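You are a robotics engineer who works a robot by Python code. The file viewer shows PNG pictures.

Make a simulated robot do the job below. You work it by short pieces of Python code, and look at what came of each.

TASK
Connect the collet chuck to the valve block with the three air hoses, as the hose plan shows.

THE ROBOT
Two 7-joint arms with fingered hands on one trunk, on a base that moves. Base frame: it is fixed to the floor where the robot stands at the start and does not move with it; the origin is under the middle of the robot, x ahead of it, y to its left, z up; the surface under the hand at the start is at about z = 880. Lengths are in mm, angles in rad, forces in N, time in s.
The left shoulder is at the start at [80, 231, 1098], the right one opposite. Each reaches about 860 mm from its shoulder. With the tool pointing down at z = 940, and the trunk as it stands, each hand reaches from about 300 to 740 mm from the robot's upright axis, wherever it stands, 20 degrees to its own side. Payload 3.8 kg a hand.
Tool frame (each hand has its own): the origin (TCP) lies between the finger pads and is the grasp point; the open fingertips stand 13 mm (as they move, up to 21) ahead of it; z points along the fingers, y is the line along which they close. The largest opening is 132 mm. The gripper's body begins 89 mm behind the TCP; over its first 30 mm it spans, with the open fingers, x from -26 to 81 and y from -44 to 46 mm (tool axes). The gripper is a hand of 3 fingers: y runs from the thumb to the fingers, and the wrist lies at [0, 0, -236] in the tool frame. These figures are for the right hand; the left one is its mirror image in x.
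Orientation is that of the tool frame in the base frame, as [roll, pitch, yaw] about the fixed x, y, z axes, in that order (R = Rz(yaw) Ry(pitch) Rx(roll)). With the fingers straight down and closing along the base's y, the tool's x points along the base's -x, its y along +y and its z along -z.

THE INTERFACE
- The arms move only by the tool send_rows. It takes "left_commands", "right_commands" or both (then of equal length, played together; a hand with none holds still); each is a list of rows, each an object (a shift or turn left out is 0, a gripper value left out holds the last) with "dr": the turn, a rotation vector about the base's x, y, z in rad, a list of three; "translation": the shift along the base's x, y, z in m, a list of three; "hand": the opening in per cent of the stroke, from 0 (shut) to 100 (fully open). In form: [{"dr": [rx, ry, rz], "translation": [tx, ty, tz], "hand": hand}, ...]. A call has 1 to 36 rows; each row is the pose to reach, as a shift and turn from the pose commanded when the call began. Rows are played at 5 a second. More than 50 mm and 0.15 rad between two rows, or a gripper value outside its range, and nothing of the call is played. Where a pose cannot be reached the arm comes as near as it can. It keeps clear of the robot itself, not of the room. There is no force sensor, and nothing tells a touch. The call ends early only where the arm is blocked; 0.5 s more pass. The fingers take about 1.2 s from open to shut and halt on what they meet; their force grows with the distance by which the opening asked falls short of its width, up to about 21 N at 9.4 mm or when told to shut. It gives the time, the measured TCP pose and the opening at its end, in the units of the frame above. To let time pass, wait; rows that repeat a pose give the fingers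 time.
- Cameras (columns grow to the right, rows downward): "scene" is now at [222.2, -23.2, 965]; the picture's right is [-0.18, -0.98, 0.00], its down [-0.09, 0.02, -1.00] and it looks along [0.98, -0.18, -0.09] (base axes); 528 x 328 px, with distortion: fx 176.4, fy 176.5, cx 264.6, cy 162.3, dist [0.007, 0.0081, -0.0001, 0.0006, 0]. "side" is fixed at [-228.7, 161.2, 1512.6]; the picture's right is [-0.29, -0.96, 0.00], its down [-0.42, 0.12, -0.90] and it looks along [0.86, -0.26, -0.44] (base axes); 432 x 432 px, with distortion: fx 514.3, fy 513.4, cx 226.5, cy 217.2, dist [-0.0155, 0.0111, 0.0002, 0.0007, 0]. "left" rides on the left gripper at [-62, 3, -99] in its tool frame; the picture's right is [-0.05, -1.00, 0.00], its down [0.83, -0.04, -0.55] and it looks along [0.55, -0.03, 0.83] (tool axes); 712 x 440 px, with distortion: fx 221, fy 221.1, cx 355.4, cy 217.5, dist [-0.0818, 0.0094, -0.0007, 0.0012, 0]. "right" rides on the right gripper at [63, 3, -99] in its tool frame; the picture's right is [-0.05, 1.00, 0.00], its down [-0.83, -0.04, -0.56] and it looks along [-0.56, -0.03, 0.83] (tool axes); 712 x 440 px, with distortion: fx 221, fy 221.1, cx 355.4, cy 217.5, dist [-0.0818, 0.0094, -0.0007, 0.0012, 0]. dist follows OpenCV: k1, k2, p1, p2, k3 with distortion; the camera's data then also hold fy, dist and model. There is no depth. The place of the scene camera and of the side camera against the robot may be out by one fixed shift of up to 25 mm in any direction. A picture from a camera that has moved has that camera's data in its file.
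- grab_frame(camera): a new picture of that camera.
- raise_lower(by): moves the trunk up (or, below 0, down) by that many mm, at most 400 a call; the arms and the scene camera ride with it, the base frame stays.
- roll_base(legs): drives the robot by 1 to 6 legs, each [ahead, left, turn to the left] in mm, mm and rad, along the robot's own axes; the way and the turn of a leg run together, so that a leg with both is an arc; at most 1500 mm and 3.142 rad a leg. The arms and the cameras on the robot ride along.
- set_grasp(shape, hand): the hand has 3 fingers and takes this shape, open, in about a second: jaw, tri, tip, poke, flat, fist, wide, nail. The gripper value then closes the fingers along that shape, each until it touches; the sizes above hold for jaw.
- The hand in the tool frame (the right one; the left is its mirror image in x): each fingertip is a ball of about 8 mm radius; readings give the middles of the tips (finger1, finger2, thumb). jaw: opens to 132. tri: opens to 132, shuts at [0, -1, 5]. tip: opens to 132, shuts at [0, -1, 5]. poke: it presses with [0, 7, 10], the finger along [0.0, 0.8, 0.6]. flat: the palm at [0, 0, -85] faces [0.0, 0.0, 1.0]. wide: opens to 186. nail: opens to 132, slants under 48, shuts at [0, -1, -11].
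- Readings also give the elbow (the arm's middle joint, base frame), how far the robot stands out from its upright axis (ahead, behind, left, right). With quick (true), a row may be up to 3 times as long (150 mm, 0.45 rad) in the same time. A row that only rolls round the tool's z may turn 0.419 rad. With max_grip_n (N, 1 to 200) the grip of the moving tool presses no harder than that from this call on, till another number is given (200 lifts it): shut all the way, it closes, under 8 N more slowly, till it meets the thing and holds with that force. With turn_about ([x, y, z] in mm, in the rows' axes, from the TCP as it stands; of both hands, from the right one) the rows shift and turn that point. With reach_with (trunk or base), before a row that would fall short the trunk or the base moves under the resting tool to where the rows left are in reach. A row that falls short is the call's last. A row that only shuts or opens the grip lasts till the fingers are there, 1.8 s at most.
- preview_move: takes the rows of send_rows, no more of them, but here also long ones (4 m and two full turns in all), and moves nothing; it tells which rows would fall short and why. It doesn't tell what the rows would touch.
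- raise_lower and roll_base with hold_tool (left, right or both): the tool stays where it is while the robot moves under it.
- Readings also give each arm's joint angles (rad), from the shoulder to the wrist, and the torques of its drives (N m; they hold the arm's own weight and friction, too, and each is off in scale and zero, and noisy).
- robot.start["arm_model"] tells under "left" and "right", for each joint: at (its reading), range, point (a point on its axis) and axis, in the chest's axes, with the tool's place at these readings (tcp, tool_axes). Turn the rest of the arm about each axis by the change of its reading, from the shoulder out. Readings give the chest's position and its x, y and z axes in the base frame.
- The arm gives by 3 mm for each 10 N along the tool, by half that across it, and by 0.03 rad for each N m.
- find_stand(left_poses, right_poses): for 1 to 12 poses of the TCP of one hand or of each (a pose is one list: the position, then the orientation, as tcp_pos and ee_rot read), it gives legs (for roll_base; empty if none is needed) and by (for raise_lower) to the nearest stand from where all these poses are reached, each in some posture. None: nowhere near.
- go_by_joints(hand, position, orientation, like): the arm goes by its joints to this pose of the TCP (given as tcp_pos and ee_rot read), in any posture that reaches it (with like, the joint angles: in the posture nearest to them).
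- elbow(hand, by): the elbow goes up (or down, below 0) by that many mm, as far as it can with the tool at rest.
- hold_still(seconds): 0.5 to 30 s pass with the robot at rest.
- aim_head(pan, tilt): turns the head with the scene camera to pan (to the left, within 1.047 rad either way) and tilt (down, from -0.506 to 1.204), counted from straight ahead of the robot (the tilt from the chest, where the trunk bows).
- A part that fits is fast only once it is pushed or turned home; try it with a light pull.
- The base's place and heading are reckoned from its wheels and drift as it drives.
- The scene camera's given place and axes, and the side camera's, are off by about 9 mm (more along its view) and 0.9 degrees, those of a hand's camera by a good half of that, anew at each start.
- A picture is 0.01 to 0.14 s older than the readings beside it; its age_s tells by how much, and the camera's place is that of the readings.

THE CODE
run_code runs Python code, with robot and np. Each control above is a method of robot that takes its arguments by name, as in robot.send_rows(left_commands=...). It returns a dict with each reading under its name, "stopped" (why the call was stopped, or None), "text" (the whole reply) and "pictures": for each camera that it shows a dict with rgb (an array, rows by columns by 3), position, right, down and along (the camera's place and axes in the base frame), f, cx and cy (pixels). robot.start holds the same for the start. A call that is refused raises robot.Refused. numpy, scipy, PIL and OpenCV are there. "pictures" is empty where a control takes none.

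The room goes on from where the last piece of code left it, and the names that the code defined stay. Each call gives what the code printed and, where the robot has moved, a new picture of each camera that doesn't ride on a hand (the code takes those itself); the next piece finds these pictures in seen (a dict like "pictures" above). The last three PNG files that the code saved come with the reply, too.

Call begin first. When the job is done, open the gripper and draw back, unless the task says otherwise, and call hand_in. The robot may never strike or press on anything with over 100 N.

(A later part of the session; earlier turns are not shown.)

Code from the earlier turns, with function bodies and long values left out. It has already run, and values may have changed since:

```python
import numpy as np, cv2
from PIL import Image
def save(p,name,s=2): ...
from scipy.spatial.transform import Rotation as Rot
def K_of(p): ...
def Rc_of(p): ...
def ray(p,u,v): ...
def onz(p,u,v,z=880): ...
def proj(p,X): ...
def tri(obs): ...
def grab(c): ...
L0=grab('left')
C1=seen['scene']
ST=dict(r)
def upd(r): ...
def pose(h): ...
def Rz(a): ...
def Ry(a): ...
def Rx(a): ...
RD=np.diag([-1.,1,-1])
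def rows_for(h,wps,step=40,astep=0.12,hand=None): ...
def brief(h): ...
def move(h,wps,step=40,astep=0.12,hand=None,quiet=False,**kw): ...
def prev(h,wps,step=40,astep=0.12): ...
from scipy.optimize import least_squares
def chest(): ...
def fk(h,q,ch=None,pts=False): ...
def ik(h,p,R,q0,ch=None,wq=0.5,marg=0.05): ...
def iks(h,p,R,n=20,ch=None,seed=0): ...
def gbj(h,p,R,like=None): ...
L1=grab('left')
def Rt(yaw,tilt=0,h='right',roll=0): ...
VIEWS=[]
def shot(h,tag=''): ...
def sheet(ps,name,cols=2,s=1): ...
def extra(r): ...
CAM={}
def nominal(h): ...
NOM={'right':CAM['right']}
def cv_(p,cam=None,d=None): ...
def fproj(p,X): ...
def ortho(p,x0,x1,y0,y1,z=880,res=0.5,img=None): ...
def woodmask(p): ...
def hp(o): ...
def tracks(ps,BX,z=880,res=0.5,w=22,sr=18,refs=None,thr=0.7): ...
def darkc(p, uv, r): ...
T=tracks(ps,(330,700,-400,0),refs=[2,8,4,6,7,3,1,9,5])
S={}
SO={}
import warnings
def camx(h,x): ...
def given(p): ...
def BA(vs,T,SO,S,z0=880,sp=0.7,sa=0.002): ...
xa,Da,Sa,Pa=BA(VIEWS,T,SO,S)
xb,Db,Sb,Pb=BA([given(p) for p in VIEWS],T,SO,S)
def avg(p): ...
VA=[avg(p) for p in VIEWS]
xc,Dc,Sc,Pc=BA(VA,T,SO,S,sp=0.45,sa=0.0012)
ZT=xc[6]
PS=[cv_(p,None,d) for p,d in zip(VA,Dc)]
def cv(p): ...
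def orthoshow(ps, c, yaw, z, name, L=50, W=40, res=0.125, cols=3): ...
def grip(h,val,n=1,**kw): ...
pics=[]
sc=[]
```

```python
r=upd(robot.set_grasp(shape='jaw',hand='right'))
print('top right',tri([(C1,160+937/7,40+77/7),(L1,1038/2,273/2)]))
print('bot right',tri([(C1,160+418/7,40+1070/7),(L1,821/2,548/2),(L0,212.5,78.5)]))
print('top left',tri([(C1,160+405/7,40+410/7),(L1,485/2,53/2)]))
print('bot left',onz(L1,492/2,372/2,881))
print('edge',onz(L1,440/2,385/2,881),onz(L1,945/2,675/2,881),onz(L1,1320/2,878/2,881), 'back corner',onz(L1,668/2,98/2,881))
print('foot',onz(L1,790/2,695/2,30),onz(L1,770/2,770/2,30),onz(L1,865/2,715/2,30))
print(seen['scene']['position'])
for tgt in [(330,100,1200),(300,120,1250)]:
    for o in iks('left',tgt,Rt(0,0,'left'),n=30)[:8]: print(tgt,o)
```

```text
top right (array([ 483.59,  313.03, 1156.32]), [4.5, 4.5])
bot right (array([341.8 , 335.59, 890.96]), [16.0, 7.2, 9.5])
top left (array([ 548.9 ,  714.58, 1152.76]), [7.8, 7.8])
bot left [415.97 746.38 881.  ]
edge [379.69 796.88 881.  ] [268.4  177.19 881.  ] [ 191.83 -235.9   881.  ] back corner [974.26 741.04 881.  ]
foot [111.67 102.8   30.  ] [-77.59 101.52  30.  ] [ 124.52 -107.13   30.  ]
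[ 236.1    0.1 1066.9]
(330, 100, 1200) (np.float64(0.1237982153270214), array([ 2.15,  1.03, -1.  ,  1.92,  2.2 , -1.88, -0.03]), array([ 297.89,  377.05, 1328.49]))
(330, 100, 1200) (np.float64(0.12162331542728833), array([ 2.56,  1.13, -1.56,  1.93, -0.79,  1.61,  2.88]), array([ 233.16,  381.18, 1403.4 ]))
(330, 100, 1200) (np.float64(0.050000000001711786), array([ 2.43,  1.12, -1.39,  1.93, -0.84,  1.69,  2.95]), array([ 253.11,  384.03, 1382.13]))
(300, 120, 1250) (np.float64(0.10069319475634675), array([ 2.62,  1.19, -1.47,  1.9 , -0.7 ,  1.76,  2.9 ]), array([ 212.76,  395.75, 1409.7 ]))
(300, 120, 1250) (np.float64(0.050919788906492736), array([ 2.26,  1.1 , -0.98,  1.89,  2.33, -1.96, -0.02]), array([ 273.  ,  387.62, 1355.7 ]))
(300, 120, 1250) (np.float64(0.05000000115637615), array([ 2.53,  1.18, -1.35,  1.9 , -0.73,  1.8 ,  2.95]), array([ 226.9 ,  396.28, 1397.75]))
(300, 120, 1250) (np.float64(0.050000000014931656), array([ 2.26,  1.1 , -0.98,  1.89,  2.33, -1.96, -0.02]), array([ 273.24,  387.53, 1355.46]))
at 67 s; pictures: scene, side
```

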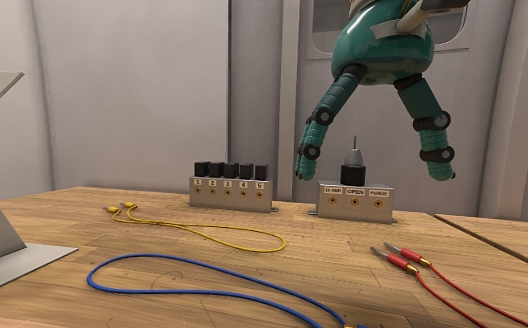

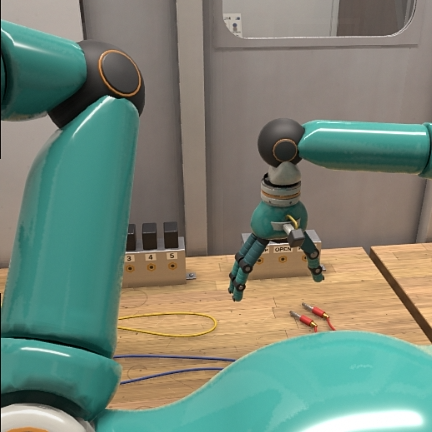

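```python
PL=np.array([[484,313,1156],[549,715,1153],[416,746,881],[342,336,881.]])
def planpts():
    a,b=np.meshgrid(np.linspace(0,1,21),np.linspace(0,1,16)); a=a.ravel()[:,None];b=b.ravel()[:,None]
    return (PL[0]*(1-a)+PL[1]*a)*(1-b)+(PL[3]*(1-a)+PL[2]*a)*b
PP=planpts()
def segd(P,a,b):
    d=b-a;t=np.clip((P-a)@d/(d@d),0,1); return np.linalg.norm(P-a-t[:,None]*d,axis=1).min()
def clear(h,q,ch=None):
    p,R,P=fk(h,q,ch,True)
    return np.array([segd(PP,P[1],P[3])-60,segd(PP,P[3],P[5])-50,segd(PP,P[5],p)-85]).round()
move('right',[((430,-300,1040),Rt(0.2,0))])
ql=np.array(ST['left_joint angles']); print(ql,clear('left',ql))
qt=np.array([2.15,1.03,-1.,1.92,2.2,-1.88,-0.03])
for s in np.linspace(0,1,11):
    q=ql+(qt-ql)*s; p,R=fk('left',q); print(p,R[:,2],clear('left',q))
prev('left',[((330,250,1330),Rz(-0.1)@Ry(-0.6)@RD)])
prev('left',[((330,250,1300),Rz(-0.1)@Ry(-0.3)@RD),((380,100,1200),Rz(-1.5)@RD)])
prev('left',[((330,250,1300),Rz(-0.1)@Ry(-0.3)@RD),((380,100,1200),Rz(1.5)@RD)])
```

```text
right t 68.4 pos [430.3, -299.8, 1037.7] rot [3.139, 0.0, -2.937] gap 132.0 
  q [1.695, 1.494, -1.187, 1.939, 1.838, -1.632, -0.923] elbow [212.4, -504.1, 1248.6] chest [4.5, -0.5, 1160.0]
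[ 2.56  0.19  1.15  2.26 -1.66 -1.87 -0.1 ] [303. 318. 174.]
[ 299.84  449.14 1314.78] [ 0.78  0.24 -0.58] [303. 318. 174.]
[ 280.02  492.2  1436.24] [ 0.85  0.49 -0.18] [290. 303. 278.]
[ 236.46  479.6  1560.45] [0.79 0.57 0.25] [278. 289. 403.]
[ 198.02  406.44 1660.37] [0.69 0.43 0.58] [265. 275. 486.]
[ 189.8   290.33 1712.71] [0.66 0.13 0.74] [252. 263. 507.]
[ 220.84  164.5  1703.97] [ 0.72 -0.19  0.67] [240. 250. 506.]
[ 279.87   64.26 1634.98] [ 0.83 -0.42  0.38] [228. 238. 480.]
[ 340.95   12.96 1521.78] [ 0.88 -0.47 -0.06] [218. 228. 409.]
[ 376.33   13.67 1392.03] [ 0.77 -0.36 -0.52] [210. 220. 311.]
[ 370.53   50.3  1277.07] [ 0.46 -0.17 -0.87] [204. 214. 226.]
[ 328.54   97.09 1202.08] [-0.   -0.01 -1.  ] [201. 211. 185.]
6 every row is in reach
left fingertips at the last pose, as now bent (base frame): [[351.0, 322.0, 1332.0], [331.0, 324.0, 1318.0], [325.0, 175.0, 1326.0]]
19 left hand would fall short: row 16, 17, 18, 19 (row 16: joint 1, 2 at its end (1 is at the shoulder); short by 9.0 mm and 0.052 rad; another posture of the arm reaches the last pose; with reach_with the robot looks for a place from which the rows are in reach)
left fingertips at the last pose, as now bent (base frame): [[455.0, 93.0, 1194.0], [454.0, 117.0, 1194.0], [306.0, 95.0, 1195.0]]
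21 left hand would fall short: row 13, 14, 15, 16, 17, 18, 19, 20, 21 (row 13: joint 1, 2 at its end (1 is at the shoulder); short by 8.0 mm and 0.052 rad; another posture of the arm reaches the last pose; with reach_with the robot looks for a place from which the rows are in reach)
left fingertips at the last pose, as now bent (base frame): [[308.0, 117.0, 1194.0], [306.0, 93.0, 1194.0], [456.0, 94.0, 1195.0]]
at 68 s; pictures: scene, side
```

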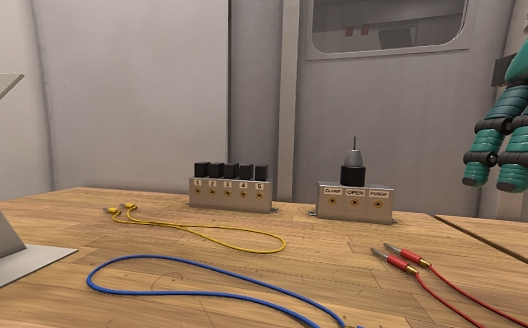

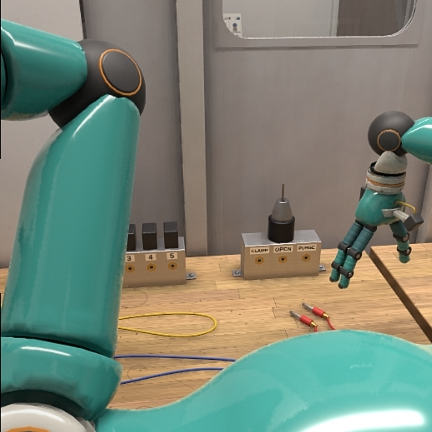

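```python
move('left',[((330,230,1330),Rz(-0.1)@Ry(-0.6)@RD)])
q,e=ik('left',np.array([400,90,1220.]),Rt(0,0.1,'left'),np.array([2.3,1.0,-1.3,1.8,2.2,-1.7,-0.03])); print(q,e,clear('left',q))
gbj('left',(400,90,1220),Rt(0,0.1,'left'),q); print(clear('left',ST['left_joint angles']))
p=shot('left'); save(p,'a.png')
```

```text
left t 70.1 pos [330.0, 231.8, 1327.6] rot [-3.141, 0.599, 3.043] gap 132.0 
  q [2.78, -0.332, 1.386, 2.066, -1.97, -2.019, 0.223] elbow [180.8, -5.5, 1360.5] chest [5.2, 0.2, 1158.9]
[ 2.33  1.02 -1.28  1.71  2.11 -1.79 -0.28] 0.000489247443802529 [234. 241. 162.]
Traceback (most recent call last):
  File "code21", line 4, in <module>
    gbj('left',(400,90,1220),Rt(0,0.1,'left'),q); print(clear('left',ST['left_joint angles']))
    ~~~^^^^^^^^^^^^^^^^^^^^^^^^^^^^^^^^^^^^^^^^^
  File "code8", line 4, in gbj
    r=upd(robot.go_by_joints(hand=h,position=[float(x) for x in p],orientation=Rot.from_matrix(R).as_euler('xyz').tolist(),**kw)); extra(r); brief(h); return r
          ~~~~~~~~~~~~~~~~~~^^^^^^^^^^^^^^^^^^^^^^^^^^^^^^^^^^^^^^^^^^^^^^^^^^^^^^^^^^^^^^^^^^^^^^^^^^^^^^^^^^^^^^^^^^^^^^^^^^^^
Refused: it found no way there; nothing moved
at 70 s; pictures: scene, side
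```

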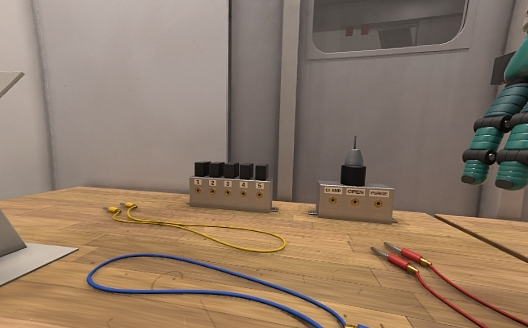

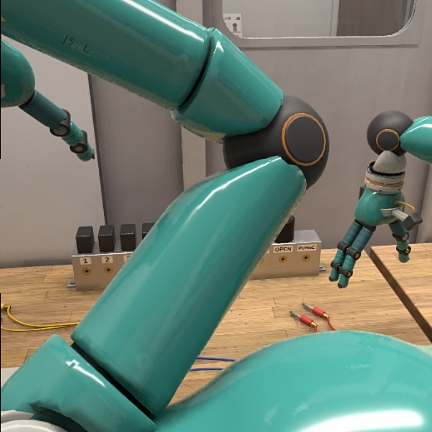

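```python
ql=np.array(ST['left_joint angles'])
for tgt,R in [((520,150,1300),Ry(-0.9)@RD),((560,100,1250),Ry(-0.9)@RD),((560,60,1200),Ry(-0.9)@RD)]:
    q,e=ik('left',np.array(tgt),R,ql); print(q,e,clear('left',q),fk('left',q,pts=True)[2][3])
    prev('left',[((400,150,1330),Ry(-0.8)@RD),(tgt,R)])
```

```text
[ 2.17 -0.35  1.04  1.78 -1.11 -1.96  0.9 ] 35.95231025197521 [297. 283. 139.] [ 283.66   17.21 1230.36]
7 left hand would fall short: row 1, 2, 3, 4, 5, 6, 7 (row 1: joint 2, 6 at its end (1 is at the shoulder); short by 4.0 mm and 0.0 rad; another posture of the arm reaches the last pose; with reach_with the robot looks for a place from which the rows are in reach)
left fingertips at the last pose, as now bent (base frame): [[532.0, 222.0, 1308.0], [517.0, 222.0, 1289.0], [524.0, 73.0, 1299.0]]
[ 2.92 -0.35  2.33  1.7  -1.59 -1.15  0.84] 38.492347192826976 [362. 279. 159.] [ 163.46  -15.42 1358.48]
8 left hand would fall short: row 1, 2, 3, 4, 5, 6, 7, 8 (row 1: joint 2, 6 at its end (1 is at the shoulder); short by 4.0 mm and 0.0 rad; another posture of the arm reaches the last pose; with reach_with the robot looks for a place from which the rows are in reach)
left fingertips at the last pose, as now bent (base frame): [[572.0, 172.0, 1258.0], [557.0, 172.0, 1239.0], [564.0, 23.0, 1249.0]]
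[ 2.92 -0.35  2.51  1.66 -1.61 -1.03  0.9 ] 55.909674820981145 [362. 261. 174.] [ 165.26  -17.5  1354.02]
9 left hand would fall short: row 1, 2, 3, 4, 5, 6, 7, 8, 9 (row 1: joint 2, 6 at its end (1 is at the shoulder); short by 4.0 mm and 0.0 rad; another posture of the arm reaches the last pose; with reach_with the robot looks for a place from which the rows are in reach)
left fingertips at the last pose, as now bent (base frame): [[572.0, 132.0, 1208.0], [557.0, 132.0, 1189.0], [564.0, -17.0, 1199.0]]
at 70 s; pictures: scene, side
```

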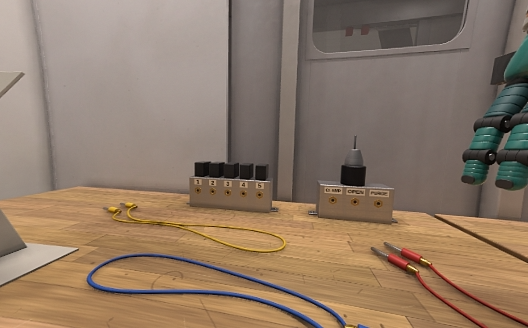

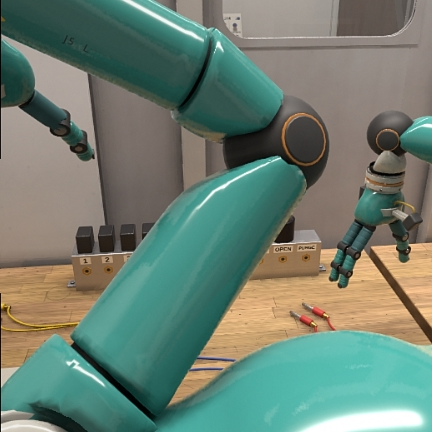

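```python
ql=np.array(ST['left_joint angles'])
cands=[np.array(x) for x in ([2.2,0.6,-0.9,1.6,-1.9,-1.0,0.2],[2.2,0.8,-1.0,1.7,-1.0,0.3,0.2],[2.2,0.9,-1.2,1.7,-0.8,1.2,0.0],[2.0,0.6,-0.5,1.6,-1.5,-0.5,0.2],[2.0,0.3,0.0,1.6,-1.9,-1.0,0.2])]
for qt in cands:
    p,R=fk('left',qt); P=np.array([fk('left',ql+(qt-ql)*s)[0] for s in np.linspace(0,1,11)])
    print(qt,p,R[:,2],'dev',max(segd(x[None],P[0],P[-1]) for x in P).round(),'minz',P[:,2].min().round(),np.min([clear('left',ql+(qt-ql)*s) for s in np.linspace(0,1,11)],0))
```

```text
[ 2.2  0.6 -0.9  1.6 -1.9 -1.   0.2] [ 181.34  -66.67 1637.19] [-0.64 -0.19  0.75] dev 354.0 minz 1328.0 [175. 185. 160.]
[ 2.2  0.8 -1.   1.7 -1.   0.3  0.2] [ 348.94 -203.78 1467.15] [-0.   -1.    0.06] dev 561.0 minz 1328.0 [180. 190. 160.]
[ 2.2  0.9 -1.2  1.7 -0.8  1.2  0. ] [ 365.72  -81.98 1225.79] [-0.12 -0.59 -0.8 ] dev 616.0 minz 1226.0 [185. 195. 160.]
[ 2.   0.6 -0.5  1.6 -1.5 -0.5  0.2] [ 314.68    1.44 1718.27] [-0.18 -0.27  0.95] dev 368.0 minz 1328.0 [120. 130. 160.]
[ 2.   0.3  0.   1.6 -1.9 -1.   0.2] [ 246.26  258.9  1703.04] [-0.33  0.65  0.68] dev 188.0 minz 1328.0 [144. 154. 160.]
at 70 s; pictures: none, as the robot has not moved
```

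```python
rs=np.random.RandomState(1); best=[]
for i in range(4000):
    qt=np.array([rs.uniform(1.6,2.8),rs.uniform(0.3,1.3),rs.uniform(-1.4,-0.3),rs.uniform(1.2,2.2),rs.uniform(-2.6,2.6),rs.uniform(-1.8,1.8),0.2])
    p,R=fk('left',qt)
    if not(300<p[0]<600 and 0<p[1]<300 and 1280<p[2]<1650): continue
    P=np.array([fk('left',ql+(qt-ql)*s)[0] for s in np.linspace(0,1,7)])
    best.append((max(segd(x[None],P[0],P[-1]) for x in P),qt,p,R))
best.sort(key=lambda b:b[0])
for b in best[:6]: print(round(b[0]),b[1],b[2],b[3][:,2],np.min([clear('left',ql+(b[1]-ql)*s) for s in np.linspace(0,1,11)],0))
for b in best[:6]:
    try:
        gbj('left',b[2],b[3],b[1]); break
    except robot.Refused as e: print('refused',e)
```

```text
186 [ 1.73  0.37 -0.56  1.48 -1.19 -1.79  0.2 ] [ 533.78  185.87 1469.77] [0.37 0.79 0.49] [ 81.  91. 160.]
192 [ 1.68  0.65 -0.49  1.51 -1.43 -1.59  0.2 ] [ 468.89  291.27 1543.19] [-0.05  0.71  0.7 ] [ 57.  66. 160.]
213 [ 1.96  0.71 -0.82  1.28 -1.26 -1.71  0.2 ] [ 469.87  249.27 1603.13] [-0.12  0.66  0.74] [110. 120. 160.]
228 [ 2.01  0.74 -0.82  1.45 -1.01 -1.7   0.2 ] [ 470.66  232.49 1619.84] [0.12 0.67 0.73] [125. 135. 160.]
228 [ 1.69  0.55 -0.95  1.62 -1.96 -1.77  0.2 ] [ 352.67   94.76 1442.1 ] [-0.41  0.4   0.82] [ 50.  60. 160.]
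233 [ 1.77  0.92 -0.66  1.8  -1.29 -1.56  0.2 ] [ 374.7   268.28 1597.53] [-0.12  0.53  0.84] [109. 119. 160.]
refused it found no way there; nothing moved
refused it found no way there; nothing moved
refused it found no way there; nothing moved
refused it found no way there; nothing moved
refused it found no way there; nothing moved
refused it found no way there; nothing moved
at 70 s; pictures: scene, side
```

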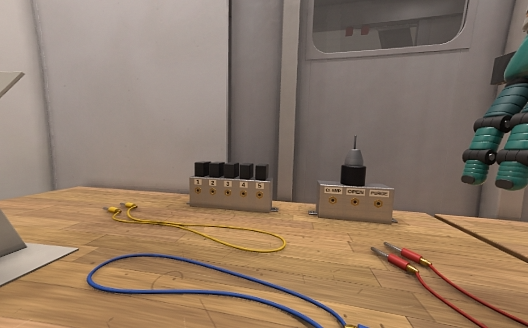

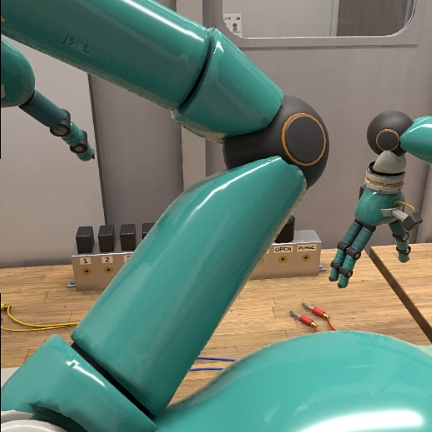

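```python
r=prev('left',[((330,400,1400),Rz(0.2)@Ry(-1.15)@RD)])
if 'every row' in r['text']:
    move('left',[((330,400,1400),Rz(0.2)@Ry(-1.15)@RD)])
```

```text
6 every row is in reach
left fingertips at the last pose, as now bent (base frame): [[326.0, 472.0, 1411.0], [316.0, 470.0, 1389.0], [349.0, 325.0, 1400.0]]
left t 72.0 pos [328.8, 397.4, 1398.8] rot [3.125, 1.145, -2.957] gap 132.0 
  q [2.826, -0.012, 1.288, 2.185, -1.618, -1.71, 0.079] elbow [195.2, 73.3, 1428.0] chest [5.1, -0.5, 1160.1]
at 72 s; pictures: scene, side
```

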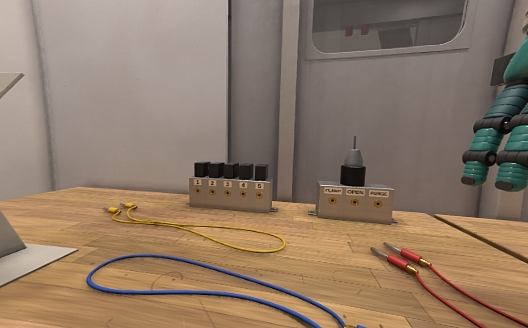

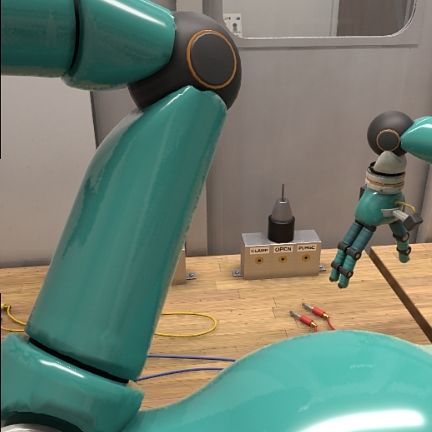

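```python
for tgt,R,q0 in [((400,60,1260),Rt(0,0.2,'left'),[2.3,1.0,-1.3,1.8,2.2,-1.7,-0.03]),((450,60,1280),Rt(0,0.6,'left'),[2.3,1.0,-1.3,1.8,2.2,-1.7,-0.03]),((400,60,1260),Ry(-0.2)@RD,[2.5,1.0,-1.3,1.8,-0.8,1.7,-0.03]),((450,60,1280),Ry(-0.6)@RD,[2.5,1.0,-1.3,1.8,-0.8,1.7,-0.03])]:
    q,e=ik('left',np.array(tgt),R,np.array(q0)); print(q,e,clear('left',q))
    try:
        gbj('left',tgt,R,q); break
    except robot.Refused as e: print('refused',e)
```

```text
[ 2.43  0.94 -1.27  1.64  2.08 -1.81 -0.25] 0.0006383356610089631 [253. 264. 201.]
refused it found no way there; nothing moved
[ 2.48  0.99 -1.31  1.8   1.75 -1.66 -0.2 ] 0.0004698417913034356 [271. 281. 199.]
left t 78.3 pos [450.6, 59.2, 1278.8] rot [-3.14, -0.6, 0.001] gap 132.0 
  q [2.436, 0.981, -1.246, 1.798, 1.724, -1.705, -0.195] elbow [271.1, 341.9, 1389.5] chest [5.7, -1.1, 1157.3]
at 78 s; pictures: scene, side
```

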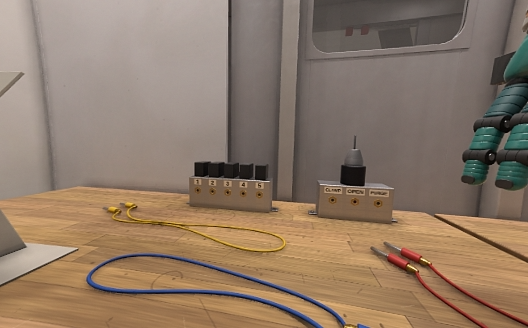

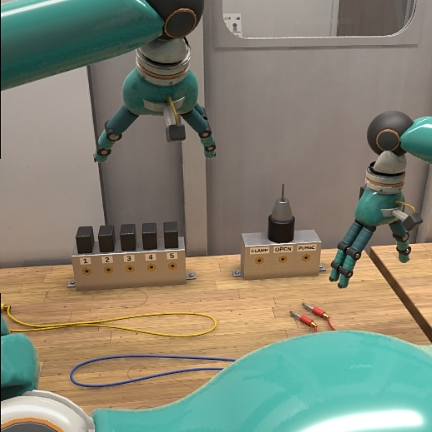

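```python
def Lt(yaw,tilt=0,roll=0): return Rt(yaw,tilt,'left',roll)
def sim(h,wps,q=None):
    q=np.array(ST[h+'_joint angles']) if q is None else q; p0,R0_=fk(h,q); out=[]
    for p1,R1 in wps:
        p1=np.array(p1,float); rv=Rot.from_matrix(R1@R0_.T).as_rotvec(); n=max(1,int(max(np.linalg.norm(p1-p0)/60,np.linalg.norm(rv)/.2))); cs=[];es=0
        for i in range(1,n+1):
            q,e=ik(h,p0+(p1-p0)*i/n,Rot.from_rotvec(rv*i/n).as_matrix()@R0_,q); cs.append(clear(h,q)); es=max(es,e)
        print(p1,'q',q,'err %.1f'%es,'clear',np.min(cs,0),'elbow',fk(h,q,pts=True)[2][3].round()); p0,R0_=p1,R1
    return q
calL=[((470,0,1050),Lt(0,0.1)),((500,-20,970),Lt(-0.2,0.0)),((520,0,970),Lt(0.6,0.1)),((600,40,960),Lt(0.1,0.45)),((650,40,945),Lt(-0.18,0.6)),((600,20,950),Lt(-0.8,0.3)),((560,-70,950),Lt(-0.5,0.5)),((520,-80,950),Lt(-1.3,0.1))]
sim('left',calL); prev('left',calL);
```

```text
[ 470.    0. 1050.] q [ 2.07  0.7  -1.39  1.61  1.8  -1.54 -0.22] err 0.0 clear [123. 133. 194.] elbow [ 352.  284. 1279.]
[500. -20. 970.] q [ 1.94  0.55 -1.43  1.37  1.76 -1.49 -0.56] err 0.0 clear [ 89.  99. 248.] elbow [ 369.  248. 1225.]
[520.   0. 970.] q [ 1.98  0.58 -1.51  1.39  1.72 -1.46  0.24] err 0.0 clear [ 90. 100. 239.] elbow [ 367.  252. 1238.]
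[600.  40. 960.] q [ 1.97  0.68 -1.62  1.51  1.36 -1.22 -0.15] err 0.0 clear [ 90.  90. 198.] elbow [ 362.  288. 1240.]
[650.  40. 945.] q [ 1.9   0.72 -1.65  1.47  1.21 -0.97 -0.39] err 0.0 clear [ 78.  66. 167.] elbow [ 362.  306. 1220.]
[600.  20. 950.] q [ 1.86  0.7  -1.49  1.31  1.69 -1.14 -1.36] err 0.0 clear [ 72.  60. 160.] elbow [ 365.  301. 1211.]
[560. -70. 950.] q [ 1.88  0.59 -1.48  1.57  1.27 -1.09 -0.57] err 0.0 clear [ 73.  83. 245.] elbow [ 371.  265. 1206.]
[520. -80. 950.] q [ 1.9   0.4  -1.39  1.18  1.71 -1.41 -1.7 ] err 0.0 clear [ 74.  84. 246.] elbow [ 372.  205. 1199.]
16 every row is in reach
left fingertips at the last pose, as now bent (base frame): [[445.0, -88.0, 945.0], [451.0, -111.0, 948.0], [592.0, -60.0, 947.0]]
at 78 s; pictures: scene, side
```

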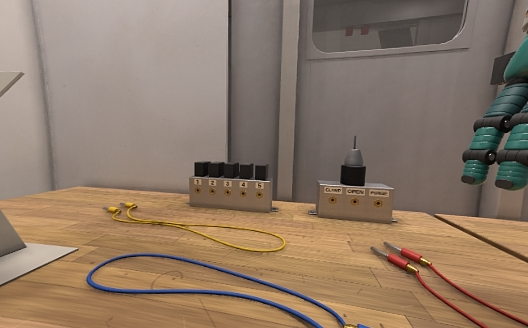

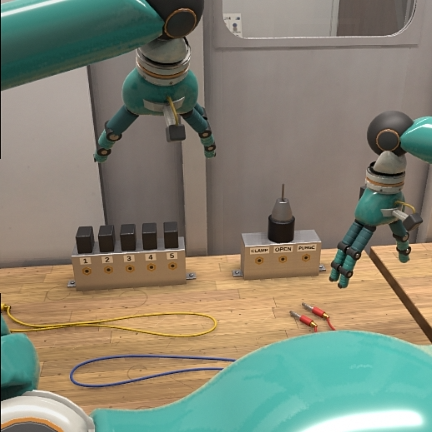

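```python
n0=len(VIEWS)
for c in calL:
    move('left',[c],quiet=True); upd(robot.hold_still(seconds=0.5)); p=shot('left'); cl=clear('left',ST['left_joint angles']); print(p['i'],p['tcp'],ST['left_elbow'],cl)
    if cl.min()<50: print('stop'); break
VL=VIEWS[n0:]
sheet(VL,'a.png')
```

```text
14 [ 468.8    2.3 1051.9] [349.6, 284.1, 1282.8] [128. 137. 227.]
15 [501.4 -20.8 967.5] [369.9, 243.4, 1228.9] [ 91. 101. 250.]
16 [520.6  -0.7 971.4] [363.5, 248.2, 1243.3] [ 97. 107. 239.]
17 [598.   40.2 960.1] [362.5, 289.7, 1242.4] [ 90.  91. 200.]
18 [649.7  39.9 945. ] [362.8, 306.9, 1223.1] [ 79.  66. 167.]
19 [598.6  19.4 951.2] [365.5, 297.8, 1221.9] [ 77.  66. 168.]
20 [560.2 -66.6 949. ] [365.4, 260.6, 1238.0] [ 92. 102. 240.]
21 [521.2 -82.2 951.4] [369.4, 197.0, 1222.8] [118. 128. 293.]
at 94 s; pictures: scene, side, a.png
```

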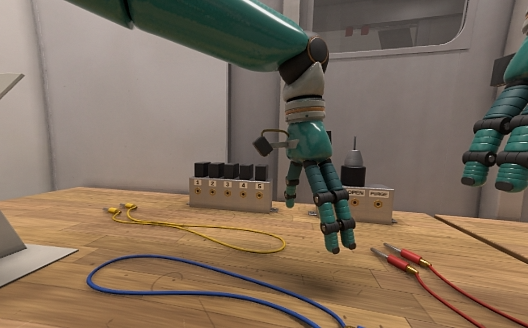

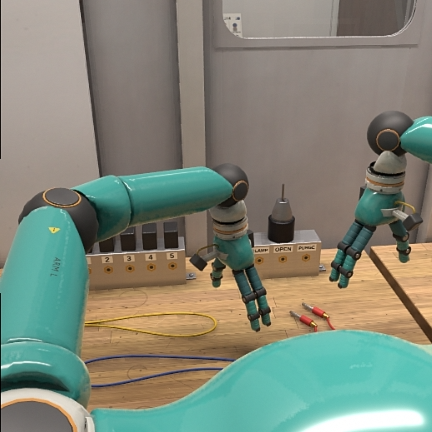

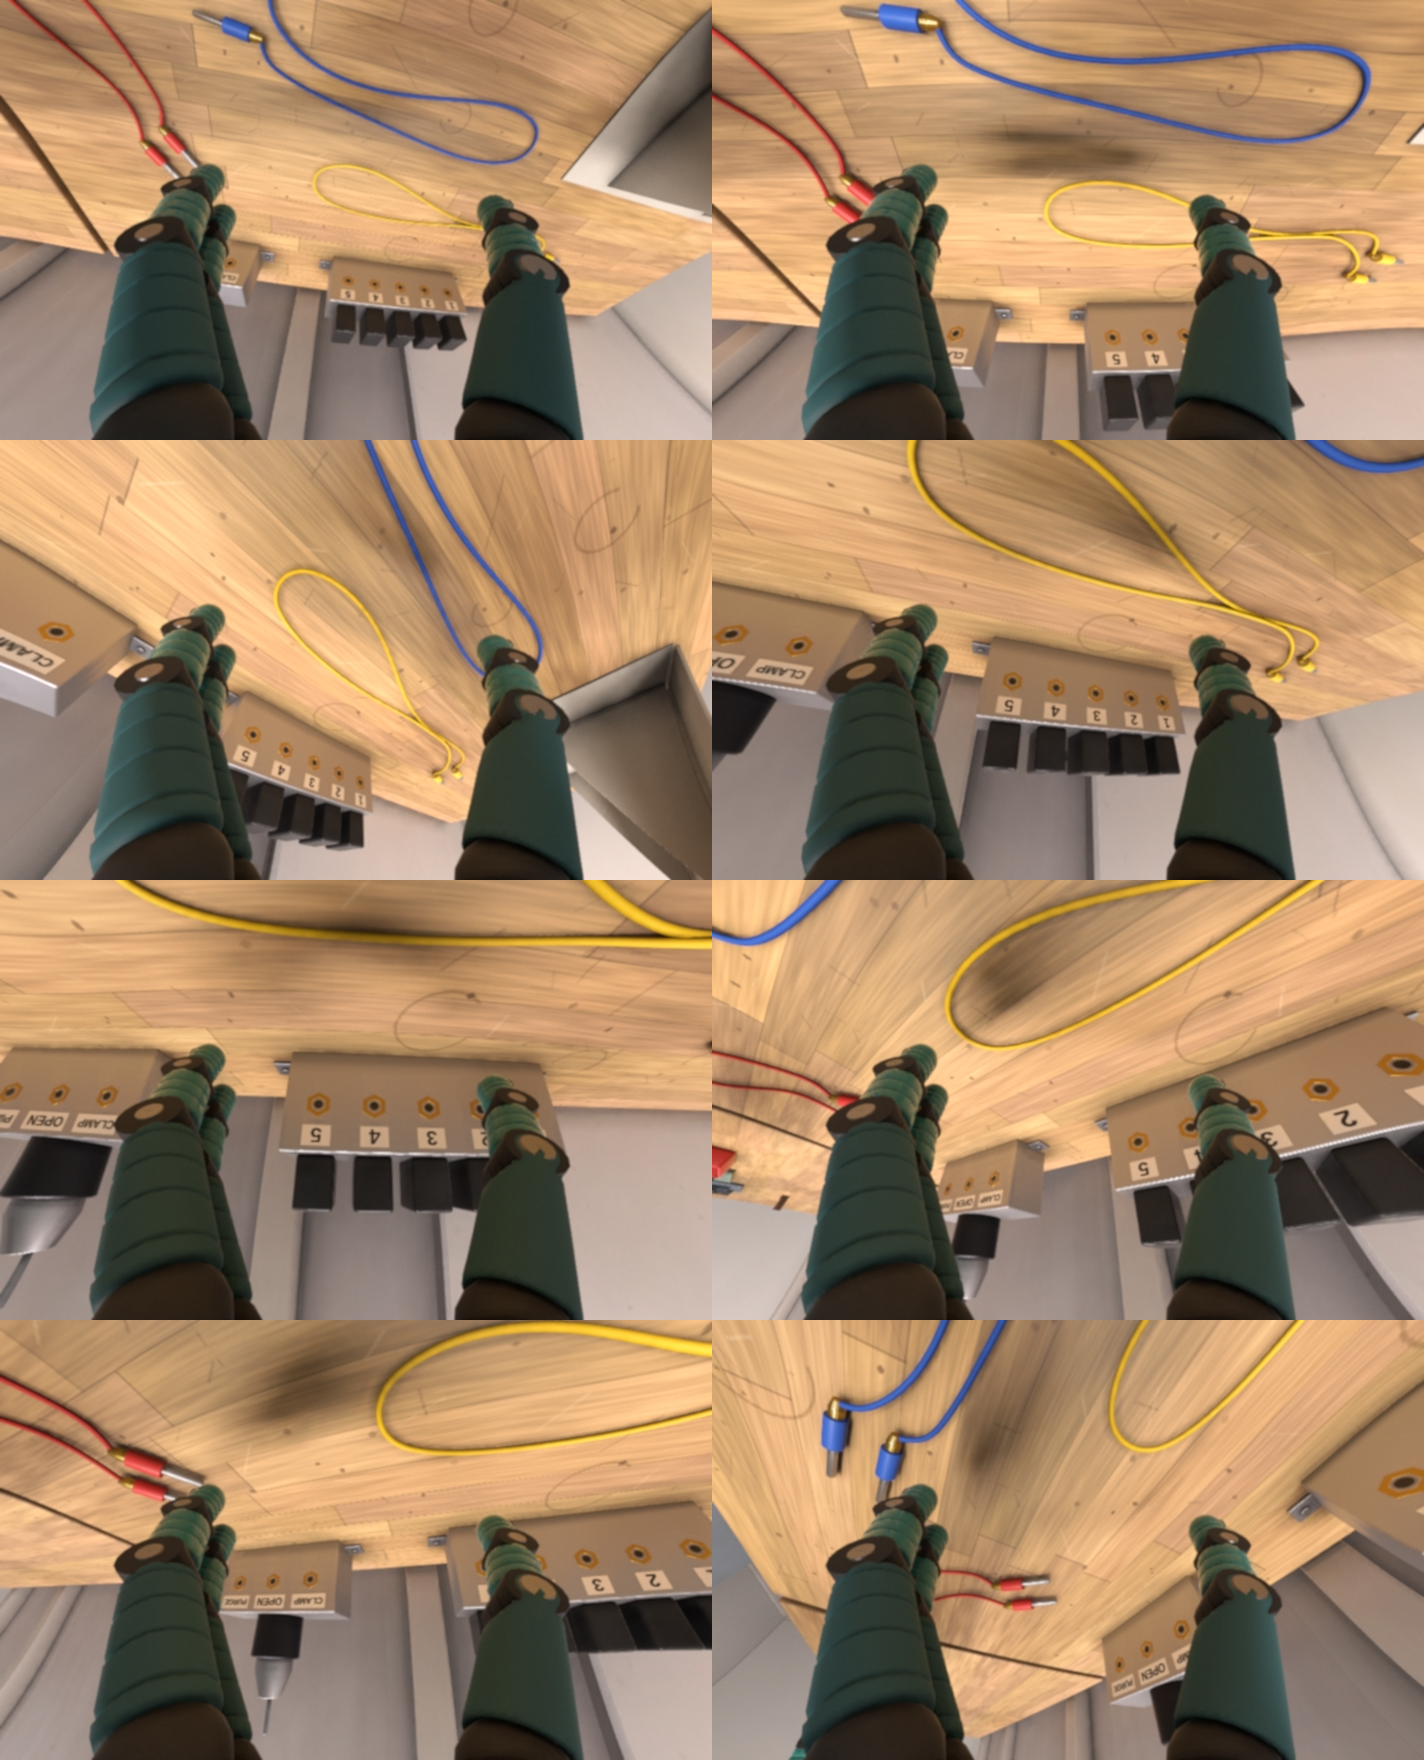

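```python
NOM['left']=nominal('left'); CAM['left']=NOM['left']
VLA=[avg(p) for p in VL]; ps=[cv_(p) for p in VLA]
TL=tracks(ps,(360,740,-220,260),z=881,refs=[1,7,2,6,5,3,0,4],sr=24); print(len(TL),sum(len(t) for t in TL))
SL={k:v.copy() for k,v in Sc.items()}
for n,a,b in (('5',(1011-712,681-440),(318,1104-880)),('4',(1056-712,688-440),(374,1106-880)),('3',(1095-712,693-440),(428,1108-880))):
    SL[n],e=tri([(ps[3],*a),(ps[4],*b)]); print(n,SL[n],e)
for n,a,b in (('2',(1131-712,698-440),(1319-712,1089-880)),('1',(1162-712,702-440),(1402-712,1065-880))):
    SL[n],e=tri([(ps[3],*a),(ps[5],*b)]); print(n,SL[n],e)
def sockobs(ps,SL,tol=6):
    SO={}
    for n,X in SL.items():
        SO[n]=[]
        for j,p in enumerate(ps):
            uv=fproj(p,X)[0]; rr=4*221/((X-p['position'])@p['along'])
            if rr<0 or uv[0]<0: continue
            c=darkc(p,uv,rr)
            if c is not None and np.linalg.norm(c-uv)<tol: SO[n].append((j,c))
        print(n,[(j,(c-fproj(ps[j],X)[0]).round(1).tolist()) for j,c in SO[n]])
    return SO
SOL=sockobs(ps,SL)
SOL={k:v for k,v in SOL.items() if len(v)>=2}
xl,Dl,Sl,Pl=BA(VLA,TL,SOL,SL,z0=881,sp=0.45,sa=0.0012); print(Sl)
```

```text
72 392
5 [721.    -4.08 925.13] [0.3, 0.3]
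4 [730.52  45.25 924.68] [0.4, 0.4]
3 [744.5   94.64 922.01] [0.5, 0.5]
2 [754.53 144.89 920.87] [0.1, 0.1]
1 [777.87 202.79 914.7 ] [0.4, 0.4]
CLAMP [(0, [-2.0, -0.0]), (1, [-1.8, 0.7]), (5, [-1.1, 0.9]), (6, [-1.1, -1.8]), (7, [3.2, -0.7])]
OPEN [(0, [3.2, -5.0]), (5, [-1.4, 1.0]), (6, [-1.9, -1.3]), (7, [2.2, -0.1])]
PURGE [(5, [-1.4, 1.1]), (6, [-2.3, -0.9]), (7, [1.6, 0.3])]
5 [(0, [2.8, -1.4]), (1, [5.3, -0.5]), (2, [2.1, 2.4]), (3, [1.1, 0.0]), (4, [-0.2, -0.6]), (5, [2.4, -1.0])]
4 [(0, [1.2, -1.8]), (1, [3.6, -0.7]), (2, [0.6, 1.3]), (3, [-0.1, -0.4]), (4, [-0.4, -1.0]), (5, [3.8, -3.4])]
3 [(0, [0.4, -2.5]), (2, [1.0, 0.9]), (3, [0.1, -0.4]), (4, [0.7, -0.3])]
2 [(0, [-0.9, -2.7]), (2, [0.3, 0.7]), (3, [-0.2, -0.2]), (5, [1.1, -0.2])]
1 [(0, [-2.5, -4.0]), (2, [1.3, 0.1]), (3, [0.4, -0.1]), (5, [-0.4, -0.5])]
cost 276.250981663545 910 cam [ 4.54 -0.81  5.32] [5.88 4.89 5.37] z 879.9949368664566 sd [0.41 0.36 0.84 0.84 0.84 1.67 1.09]
pose rms [0.34 0.3  0.47 0.37 0.4  0.51]
{'CLAMP': array([ 677.05, -183.81,  930.24]), 'OPEN': array([ 667.53, -234.67,  930.29]), 'PURGE': array([ 658.47, -286.12,  930.17]), '5': array([711.02,   0.95, 929.9 ]), '4': array([719.49,  45.4 , 929.69]), '3': array([727.45,  89.83, 929.77]), '2': array([735.86, 134.54, 929.66]), '1': array([744.24, 179.34, 929.55])}
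at 94 s; pictures: none, as the robot has not moved
```

```python
CAM['left']=camx('left',xl)
PSL=[cv_(p,None,d) for p,d in zip(VLA,Dl)]
YAW=-0.1826; U=np.array([np.cos(YAW),np.sin(YAW),0]); V=np.array([-np.sin(YAW),np.cos(YAW),0]); Z=np.array([0,0,1.]); ZT=880.4
SK={k:(np.array(Sl[k])+np.array(Sc[k]))/2 if k in Sc else np.array(Sl[k])+[-0.2,-0.3,0.5] for k in Sl}
for k,X in SK.items(): print(k,X,'uv',X@U,X@V)
DIM=dict(rs=6.5,ls=12.,rt=3.,lt=42.)
def axis(yaw,pit): return np.array([np.cos(yaw)*np.cos(pit),np.sin(yaw)*np.cos(pit),np.sin(pit)])
def circ(c,a,r,n=24):
    b=np.cross(a,[0.1,0.2,1]);b/=np.linalg.norm(b);e=np.cross(a,b);t=np.linspace(0,2*np.pi,n,endpoint=False)[:,None]; return c+r*(np.cos(t)*b+np.sin(t)*e)
def hull(p,c,a,s0,r0,s1,r1):
    uv=fproj(p,np.r_[circ(c+a*s0,a,r0),circ(c+a*s1,a,r1)]); i=cv2.convexHull((uv*100).astype(np.float32),returnPoints=False)[:,0]; return uv[i]
def sdf(H,px):
    e=np.roll(H,-1,0)-H; n=np.c_[e[:,1],-e[:,0]]; n/=np.linalg.norm(n,axis=1)[:,None]+1e-9
    if ((H.mean(0)-H)*n).sum(1).mean()>0: n=-n
    return (px@n.T-(H*n).sum(1)).max(1)
def hulls(p,c,a,D=DIM): return hull(p,c,a,-D['ls'],D['rs'],D['ls'],D['rs']),hull(p,c,a,D['ls'],D['rt'],D['lt'],D['rt']),hull(p,c,a,-D['ls'],4.7,-D['ls']-12,2.7)
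def maps(p,col):
    f=cv2.GaussianBlur(p['rgb'].astype(np.float32),(0,0),0.5)+4; R,G,B=f[...,0],f[...,1],f[...,2]
    if col=='red': sl=np.clip((0.66-G/R)/0.34,0,1)
    elif col=='blue': sl=np.clip((B/(R+B)-0.42)/0.27,0,1)
    else: sl=np.clip((0.50-B/G*0.72)/0.26,0,1)
    st=np.clip((B/R-0.60)/0.2,0,1)
    occ=(((G/R>1.08)&(B/G<1.2))|(f.max(2)<48)).astype(np.uint8)
    return sl,st,cv2.dilate(occ,np.ones((3,3),np.uint8))>0
def fitplug(ps,col,c0,a0,prior=None,stem=True,dims=False,it=3,rel=None):
    # rel: per view (R,t) mapping the fit frame into the base frame
    c0=np.array(c0,float); a0=np.array(a0,float)/np.linalg.norm(a0); b=np.cross(Z,a0); b/=np.linalg.norm(b); e=np.cross(a0,b)
    M=[maps(p,col) for p in ps]
    def un(x):
        a=a0+b*x[3]/40+e*x[4]/40; D=dict(DIM)
        if dims: D['rs']+=x[5];D['ls']+=x[6];D['rt']+=x[7];D['lt']+=x[8]
        return c0+a0*x[0]+b*x[1]+e*x[2],a/np.linalg.norm(a),D
    x=np.zeros(9 if dims else 5)
    for k in range(it):
        c,a,D=un(x); sel=[]; band=(7,4,3,3,3)[k]
        for p,(sl,st,occ) in zip(ps,M):
            H=hulls(p,c,a,D); lo=np.maximum(np.vstack(H).min(0)-10,0).astype(int); hi=np.minimum(np.vstack(H).max(0)+10,[711,439]).astype(int)
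            uu,vv=np.meshgrid(np.arange(lo[0],hi[0]+1),np.arange(lo[1],hi[1]+1)); px=np.c_[uu.ravel(),vv.ravel()]; ok=~occ[px[:,1],px[:,0]]
            d0,d1,d2=[sdf(h_,px) for h_ in H]
            m0=ok&(np.abs(d0)<band)&(d2>1.5)&((d1>1.5)|(((c-p['position'])@a)>0)); m1=ok&(np.abs(d1)<band)&(d0>2.5)&stem
            sel.append((px[m0],sl[px[m0,1],px[m0,0]],px[m1],st[px[m1,1],px[m1,0]]))
        sg=(1.6,0.9,0.7,0.7,0.7)[k]
        def f(x):
            c,a,D=un(x); r=[]
            for p,(p0,y0,p1,y1) in zip(ps,sel):
                H=hulls(p,c,a,D)
                r.append(1/(1+np.exp(np.clip(sdf(H[0],p0)/sg,-30,30)))-y0); r.append(0.7*(1/(1+np.exp(np.clip(sdf(H[1],p1)/sg,-30,30)))-y1))
            r.append(0.05*x)
            if prior: r.append(np.atleast_1d(prior(c,a)))
            return np.concatenate(r)
        x=least_squares(f,x+1e-3,diff_step=None,max_nfev=25).x
    c,a,D=un(x)
    return (c,a,D) if dims else (c,a)
def overlay(ps,plugs,name,pts=(),s=6,W=130,H=130,cols=2,ctr=None,flip=True):
    out=[]
    for p in ps:
        cc=fproj(p,ctr if ctr is not None else plugs[0][0]+plugs[0][1]*10)[0]; x0,y0=int(cc[0]-W/2),int(cc[1]-H/2)
        big=np.pad(p['rgb'],((400,400),(400,400),(0,0)))[y0+400:y0+400+H,x0+400:x0+400+W]
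        big=np.clip(255*(big/255.)**0.8,0,255).astype(np.uint8)
        o=cv2.resize(big,None,fx=s,fy=s,interpolation=cv2.INTER_CUBIC); T_=lambda uv:((uv-[x0,y0]+.5)*s-.5)
        for c,a in plugs:
            for h_ in hulls(p,c,a)[:2]: cv2.polylines(o,[(T_(h_)*16).astype(np.int32)],True,(0,255,0),1,cv2.LINE_AA,4)
        for X in pts:
            X=np.atleast_2d(X); uv=T_(fproj(p,X))
            if len(X)==1: cv2.drawMarker(o,tuple(int(round(t)) for t in uv[0]),(0,255,255),cv2.MARKER_CROSS,14,1)
            else: cv2.polylines(o,[(uv*16).astype(np.int32)],True,(0,255,255),1,cv2.LINE_AA,4)
        out.append(o[::-1,::-1] if flip else o)
    cols=min(cols,len(out))
    while len(out)%cols: out.append(np.zeros_like(out[0]))
    Image.fromarray(np.vstack([np.hstack(out[i:i+cols]) for i in range(0,len(out),cols)])).save(name)
def ang(a): return np.array([np.arctan2(a[1],a[0]),np.arcsin(a[2])])
a=axis(0.43,0); b=axis(0.43+np.pi/2,0); c=np.array([520,-232,887.])
use=[PS[i] for i in (2,3,6,7,8,9)]+[PSL[7]]
RL=fitplug(use,'red',c-9.5*a+19.5*b,axis(0.46,0),dims=True); RR=fitplug(use,'red',c-8*a-20*b,axis(0.46,0),dims=True)
for q in(RL,RR): print(q[0],np.degrees(ang(q[1])),q[2])
overlay([PS[2],PS[6],PS[8],PSL[7]],[RL[:2],RR[:2]],'a.png',ctr=c)
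```

```text
CLAMP [ 676.81 -184.03  930.65] uv 698.971600282238 -58.069442466750615
OPEN [ 667.41 -235.03  930.65] uv 698.9893298749489 -109.92670800145049
PURGE [ 658.16 -286.31  930.58] uv 699.2032078414794 -162.03460044255328
5 [710.82   0.65 930.4 ] uv 698.8868100017135 129.7150710048186
4 [719.29  45.1  930.19] uv 699.1425211202582 174.96810687560446
3 [727.25  89.53 930.27] uv 698.9054941024244 220.09669525817432
2 [735.66 134.24 930.16] uv 699.0577080790792 265.5906487339815
1 [744.04 179.04 930.05] uv 699.1612938571617 311.1750249851191
[ 503.47 -218.59  887.58] [27.94  1.64] {'rs': np.float64(6.5463801005338125), 'ls': np.float64(10.928705756982858), 'rt': np.float64(2.8314390112583645), 'lt': np.float64(39.001856246583834)}
[ 521.32 -253.23  887.3 ] [27.75  1.8 ] {'rs': np.float64(6.493851827217769), 'ls': np.float64(10.80786559273969), 'rt': np.float64(2.721775635672264), 'lt': np.float64(37.87123992882845)}
at 94 s; pictures: a.png
```

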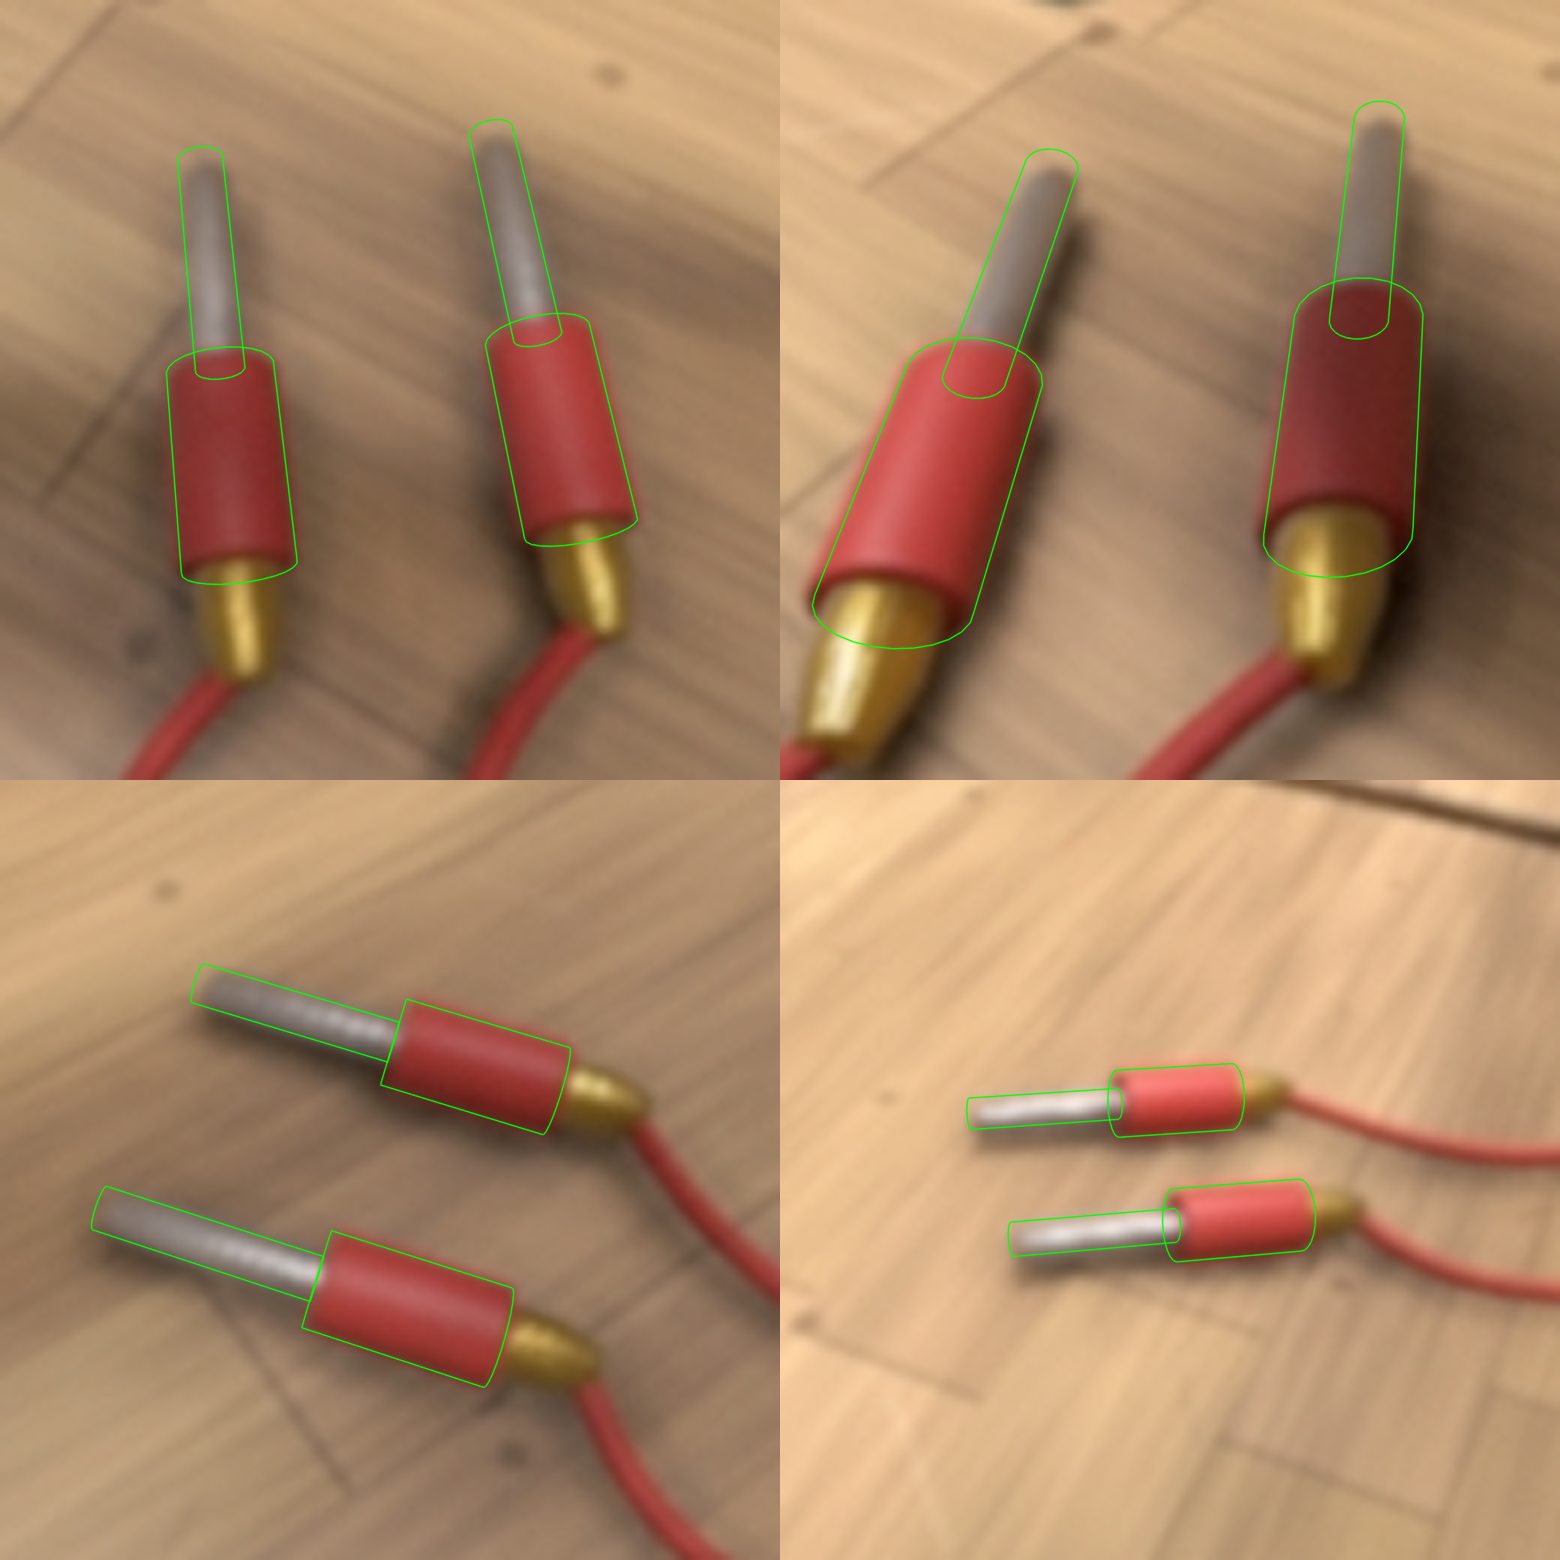

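```python
DIM=dict(rs=6.5,ls=11.7,rt=3.,lt=40.5)
def hulls(p,c,a,D=None):
    D=D or DIM
    return hull(p,c,a,-D['ls'],D['rs'],D['ls'],D['rs']),hull(p,c,a,D['ls'],D['rt'],D['lt'],D['rt']),hull(p,c,a,-D['ls'],4.7,-D['ls']-12,2.7)
def W(u,v,z): return U*u+V*v+Z*z
def uvz(X): X=np.array(X); return np.array([X@U,X@V,X[2]])
def sideview(p,v,u0,u1,z0,z1,res=0.4):
    us=np.arange(u0,u1,res); zs=np.arange(z1,z0,-res); A,B=np.meshgrid(us,zs); X=A.reshape(-1,1)*U+v*V+B.reshape(-1,1)*Z
    uv=fproj(p,X).astype(np.float32); o=cv2.remap(p['rgb'],uv[:,0].reshape(A.shape),uv[:,1].reshape(A.shape),cv2.INTER_CUBIC)
    for u in range(int(np.ceil(u0/20))*20,u1,20):
        cv2.putText(o,str(u),(int((u-u0)/res)-12,12),0,0.4,(255,255,0))
        for z in range(int(np.ceil(z0/20))*20,z1,20):
            cv2.circle(o,(int((u-u0)/res),int((z1-z)/res)),1,(0,255,255),-1); cv2.putText(o,str(z),(0,int((z1-z)/res)+4),0,0.4,(255,255,0))
    return o
# left camera looks along -V, from the left
wl=[(W(540,120,1000),Lt(YAW-np.pi/2+0.25,0.75))]
sim('left',wl); prev('left',wl)
wr=[(W(570,-110,960),Rt(YAW,0))]; sim('right',wr);
```

```text
[ 552.81   19.95 1000.  ] q [ 1.58  0.93 -1.15  1.48  2.03 -1.01 -2.32] err 0.0 clear [76.  4. 61.] elbow [ 331.  392. 1163.]
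6 every row is in reach
left fingertips at the last pose, as now bent (base frame): [[480.0, 20.0, 987.0], [481.0, 2.0, 1003.0], [629.0, 22.0, 996.0]]
[ 540.55 -211.68  960.  ] q [ 1.72  1.04 -1.34  1.5   1.69 -1.52 -0.56] err 0.0 clear [627. 479. 443.] elbow [ 318. -412. 1208.]
at 94 s; pictures: scene, side
```

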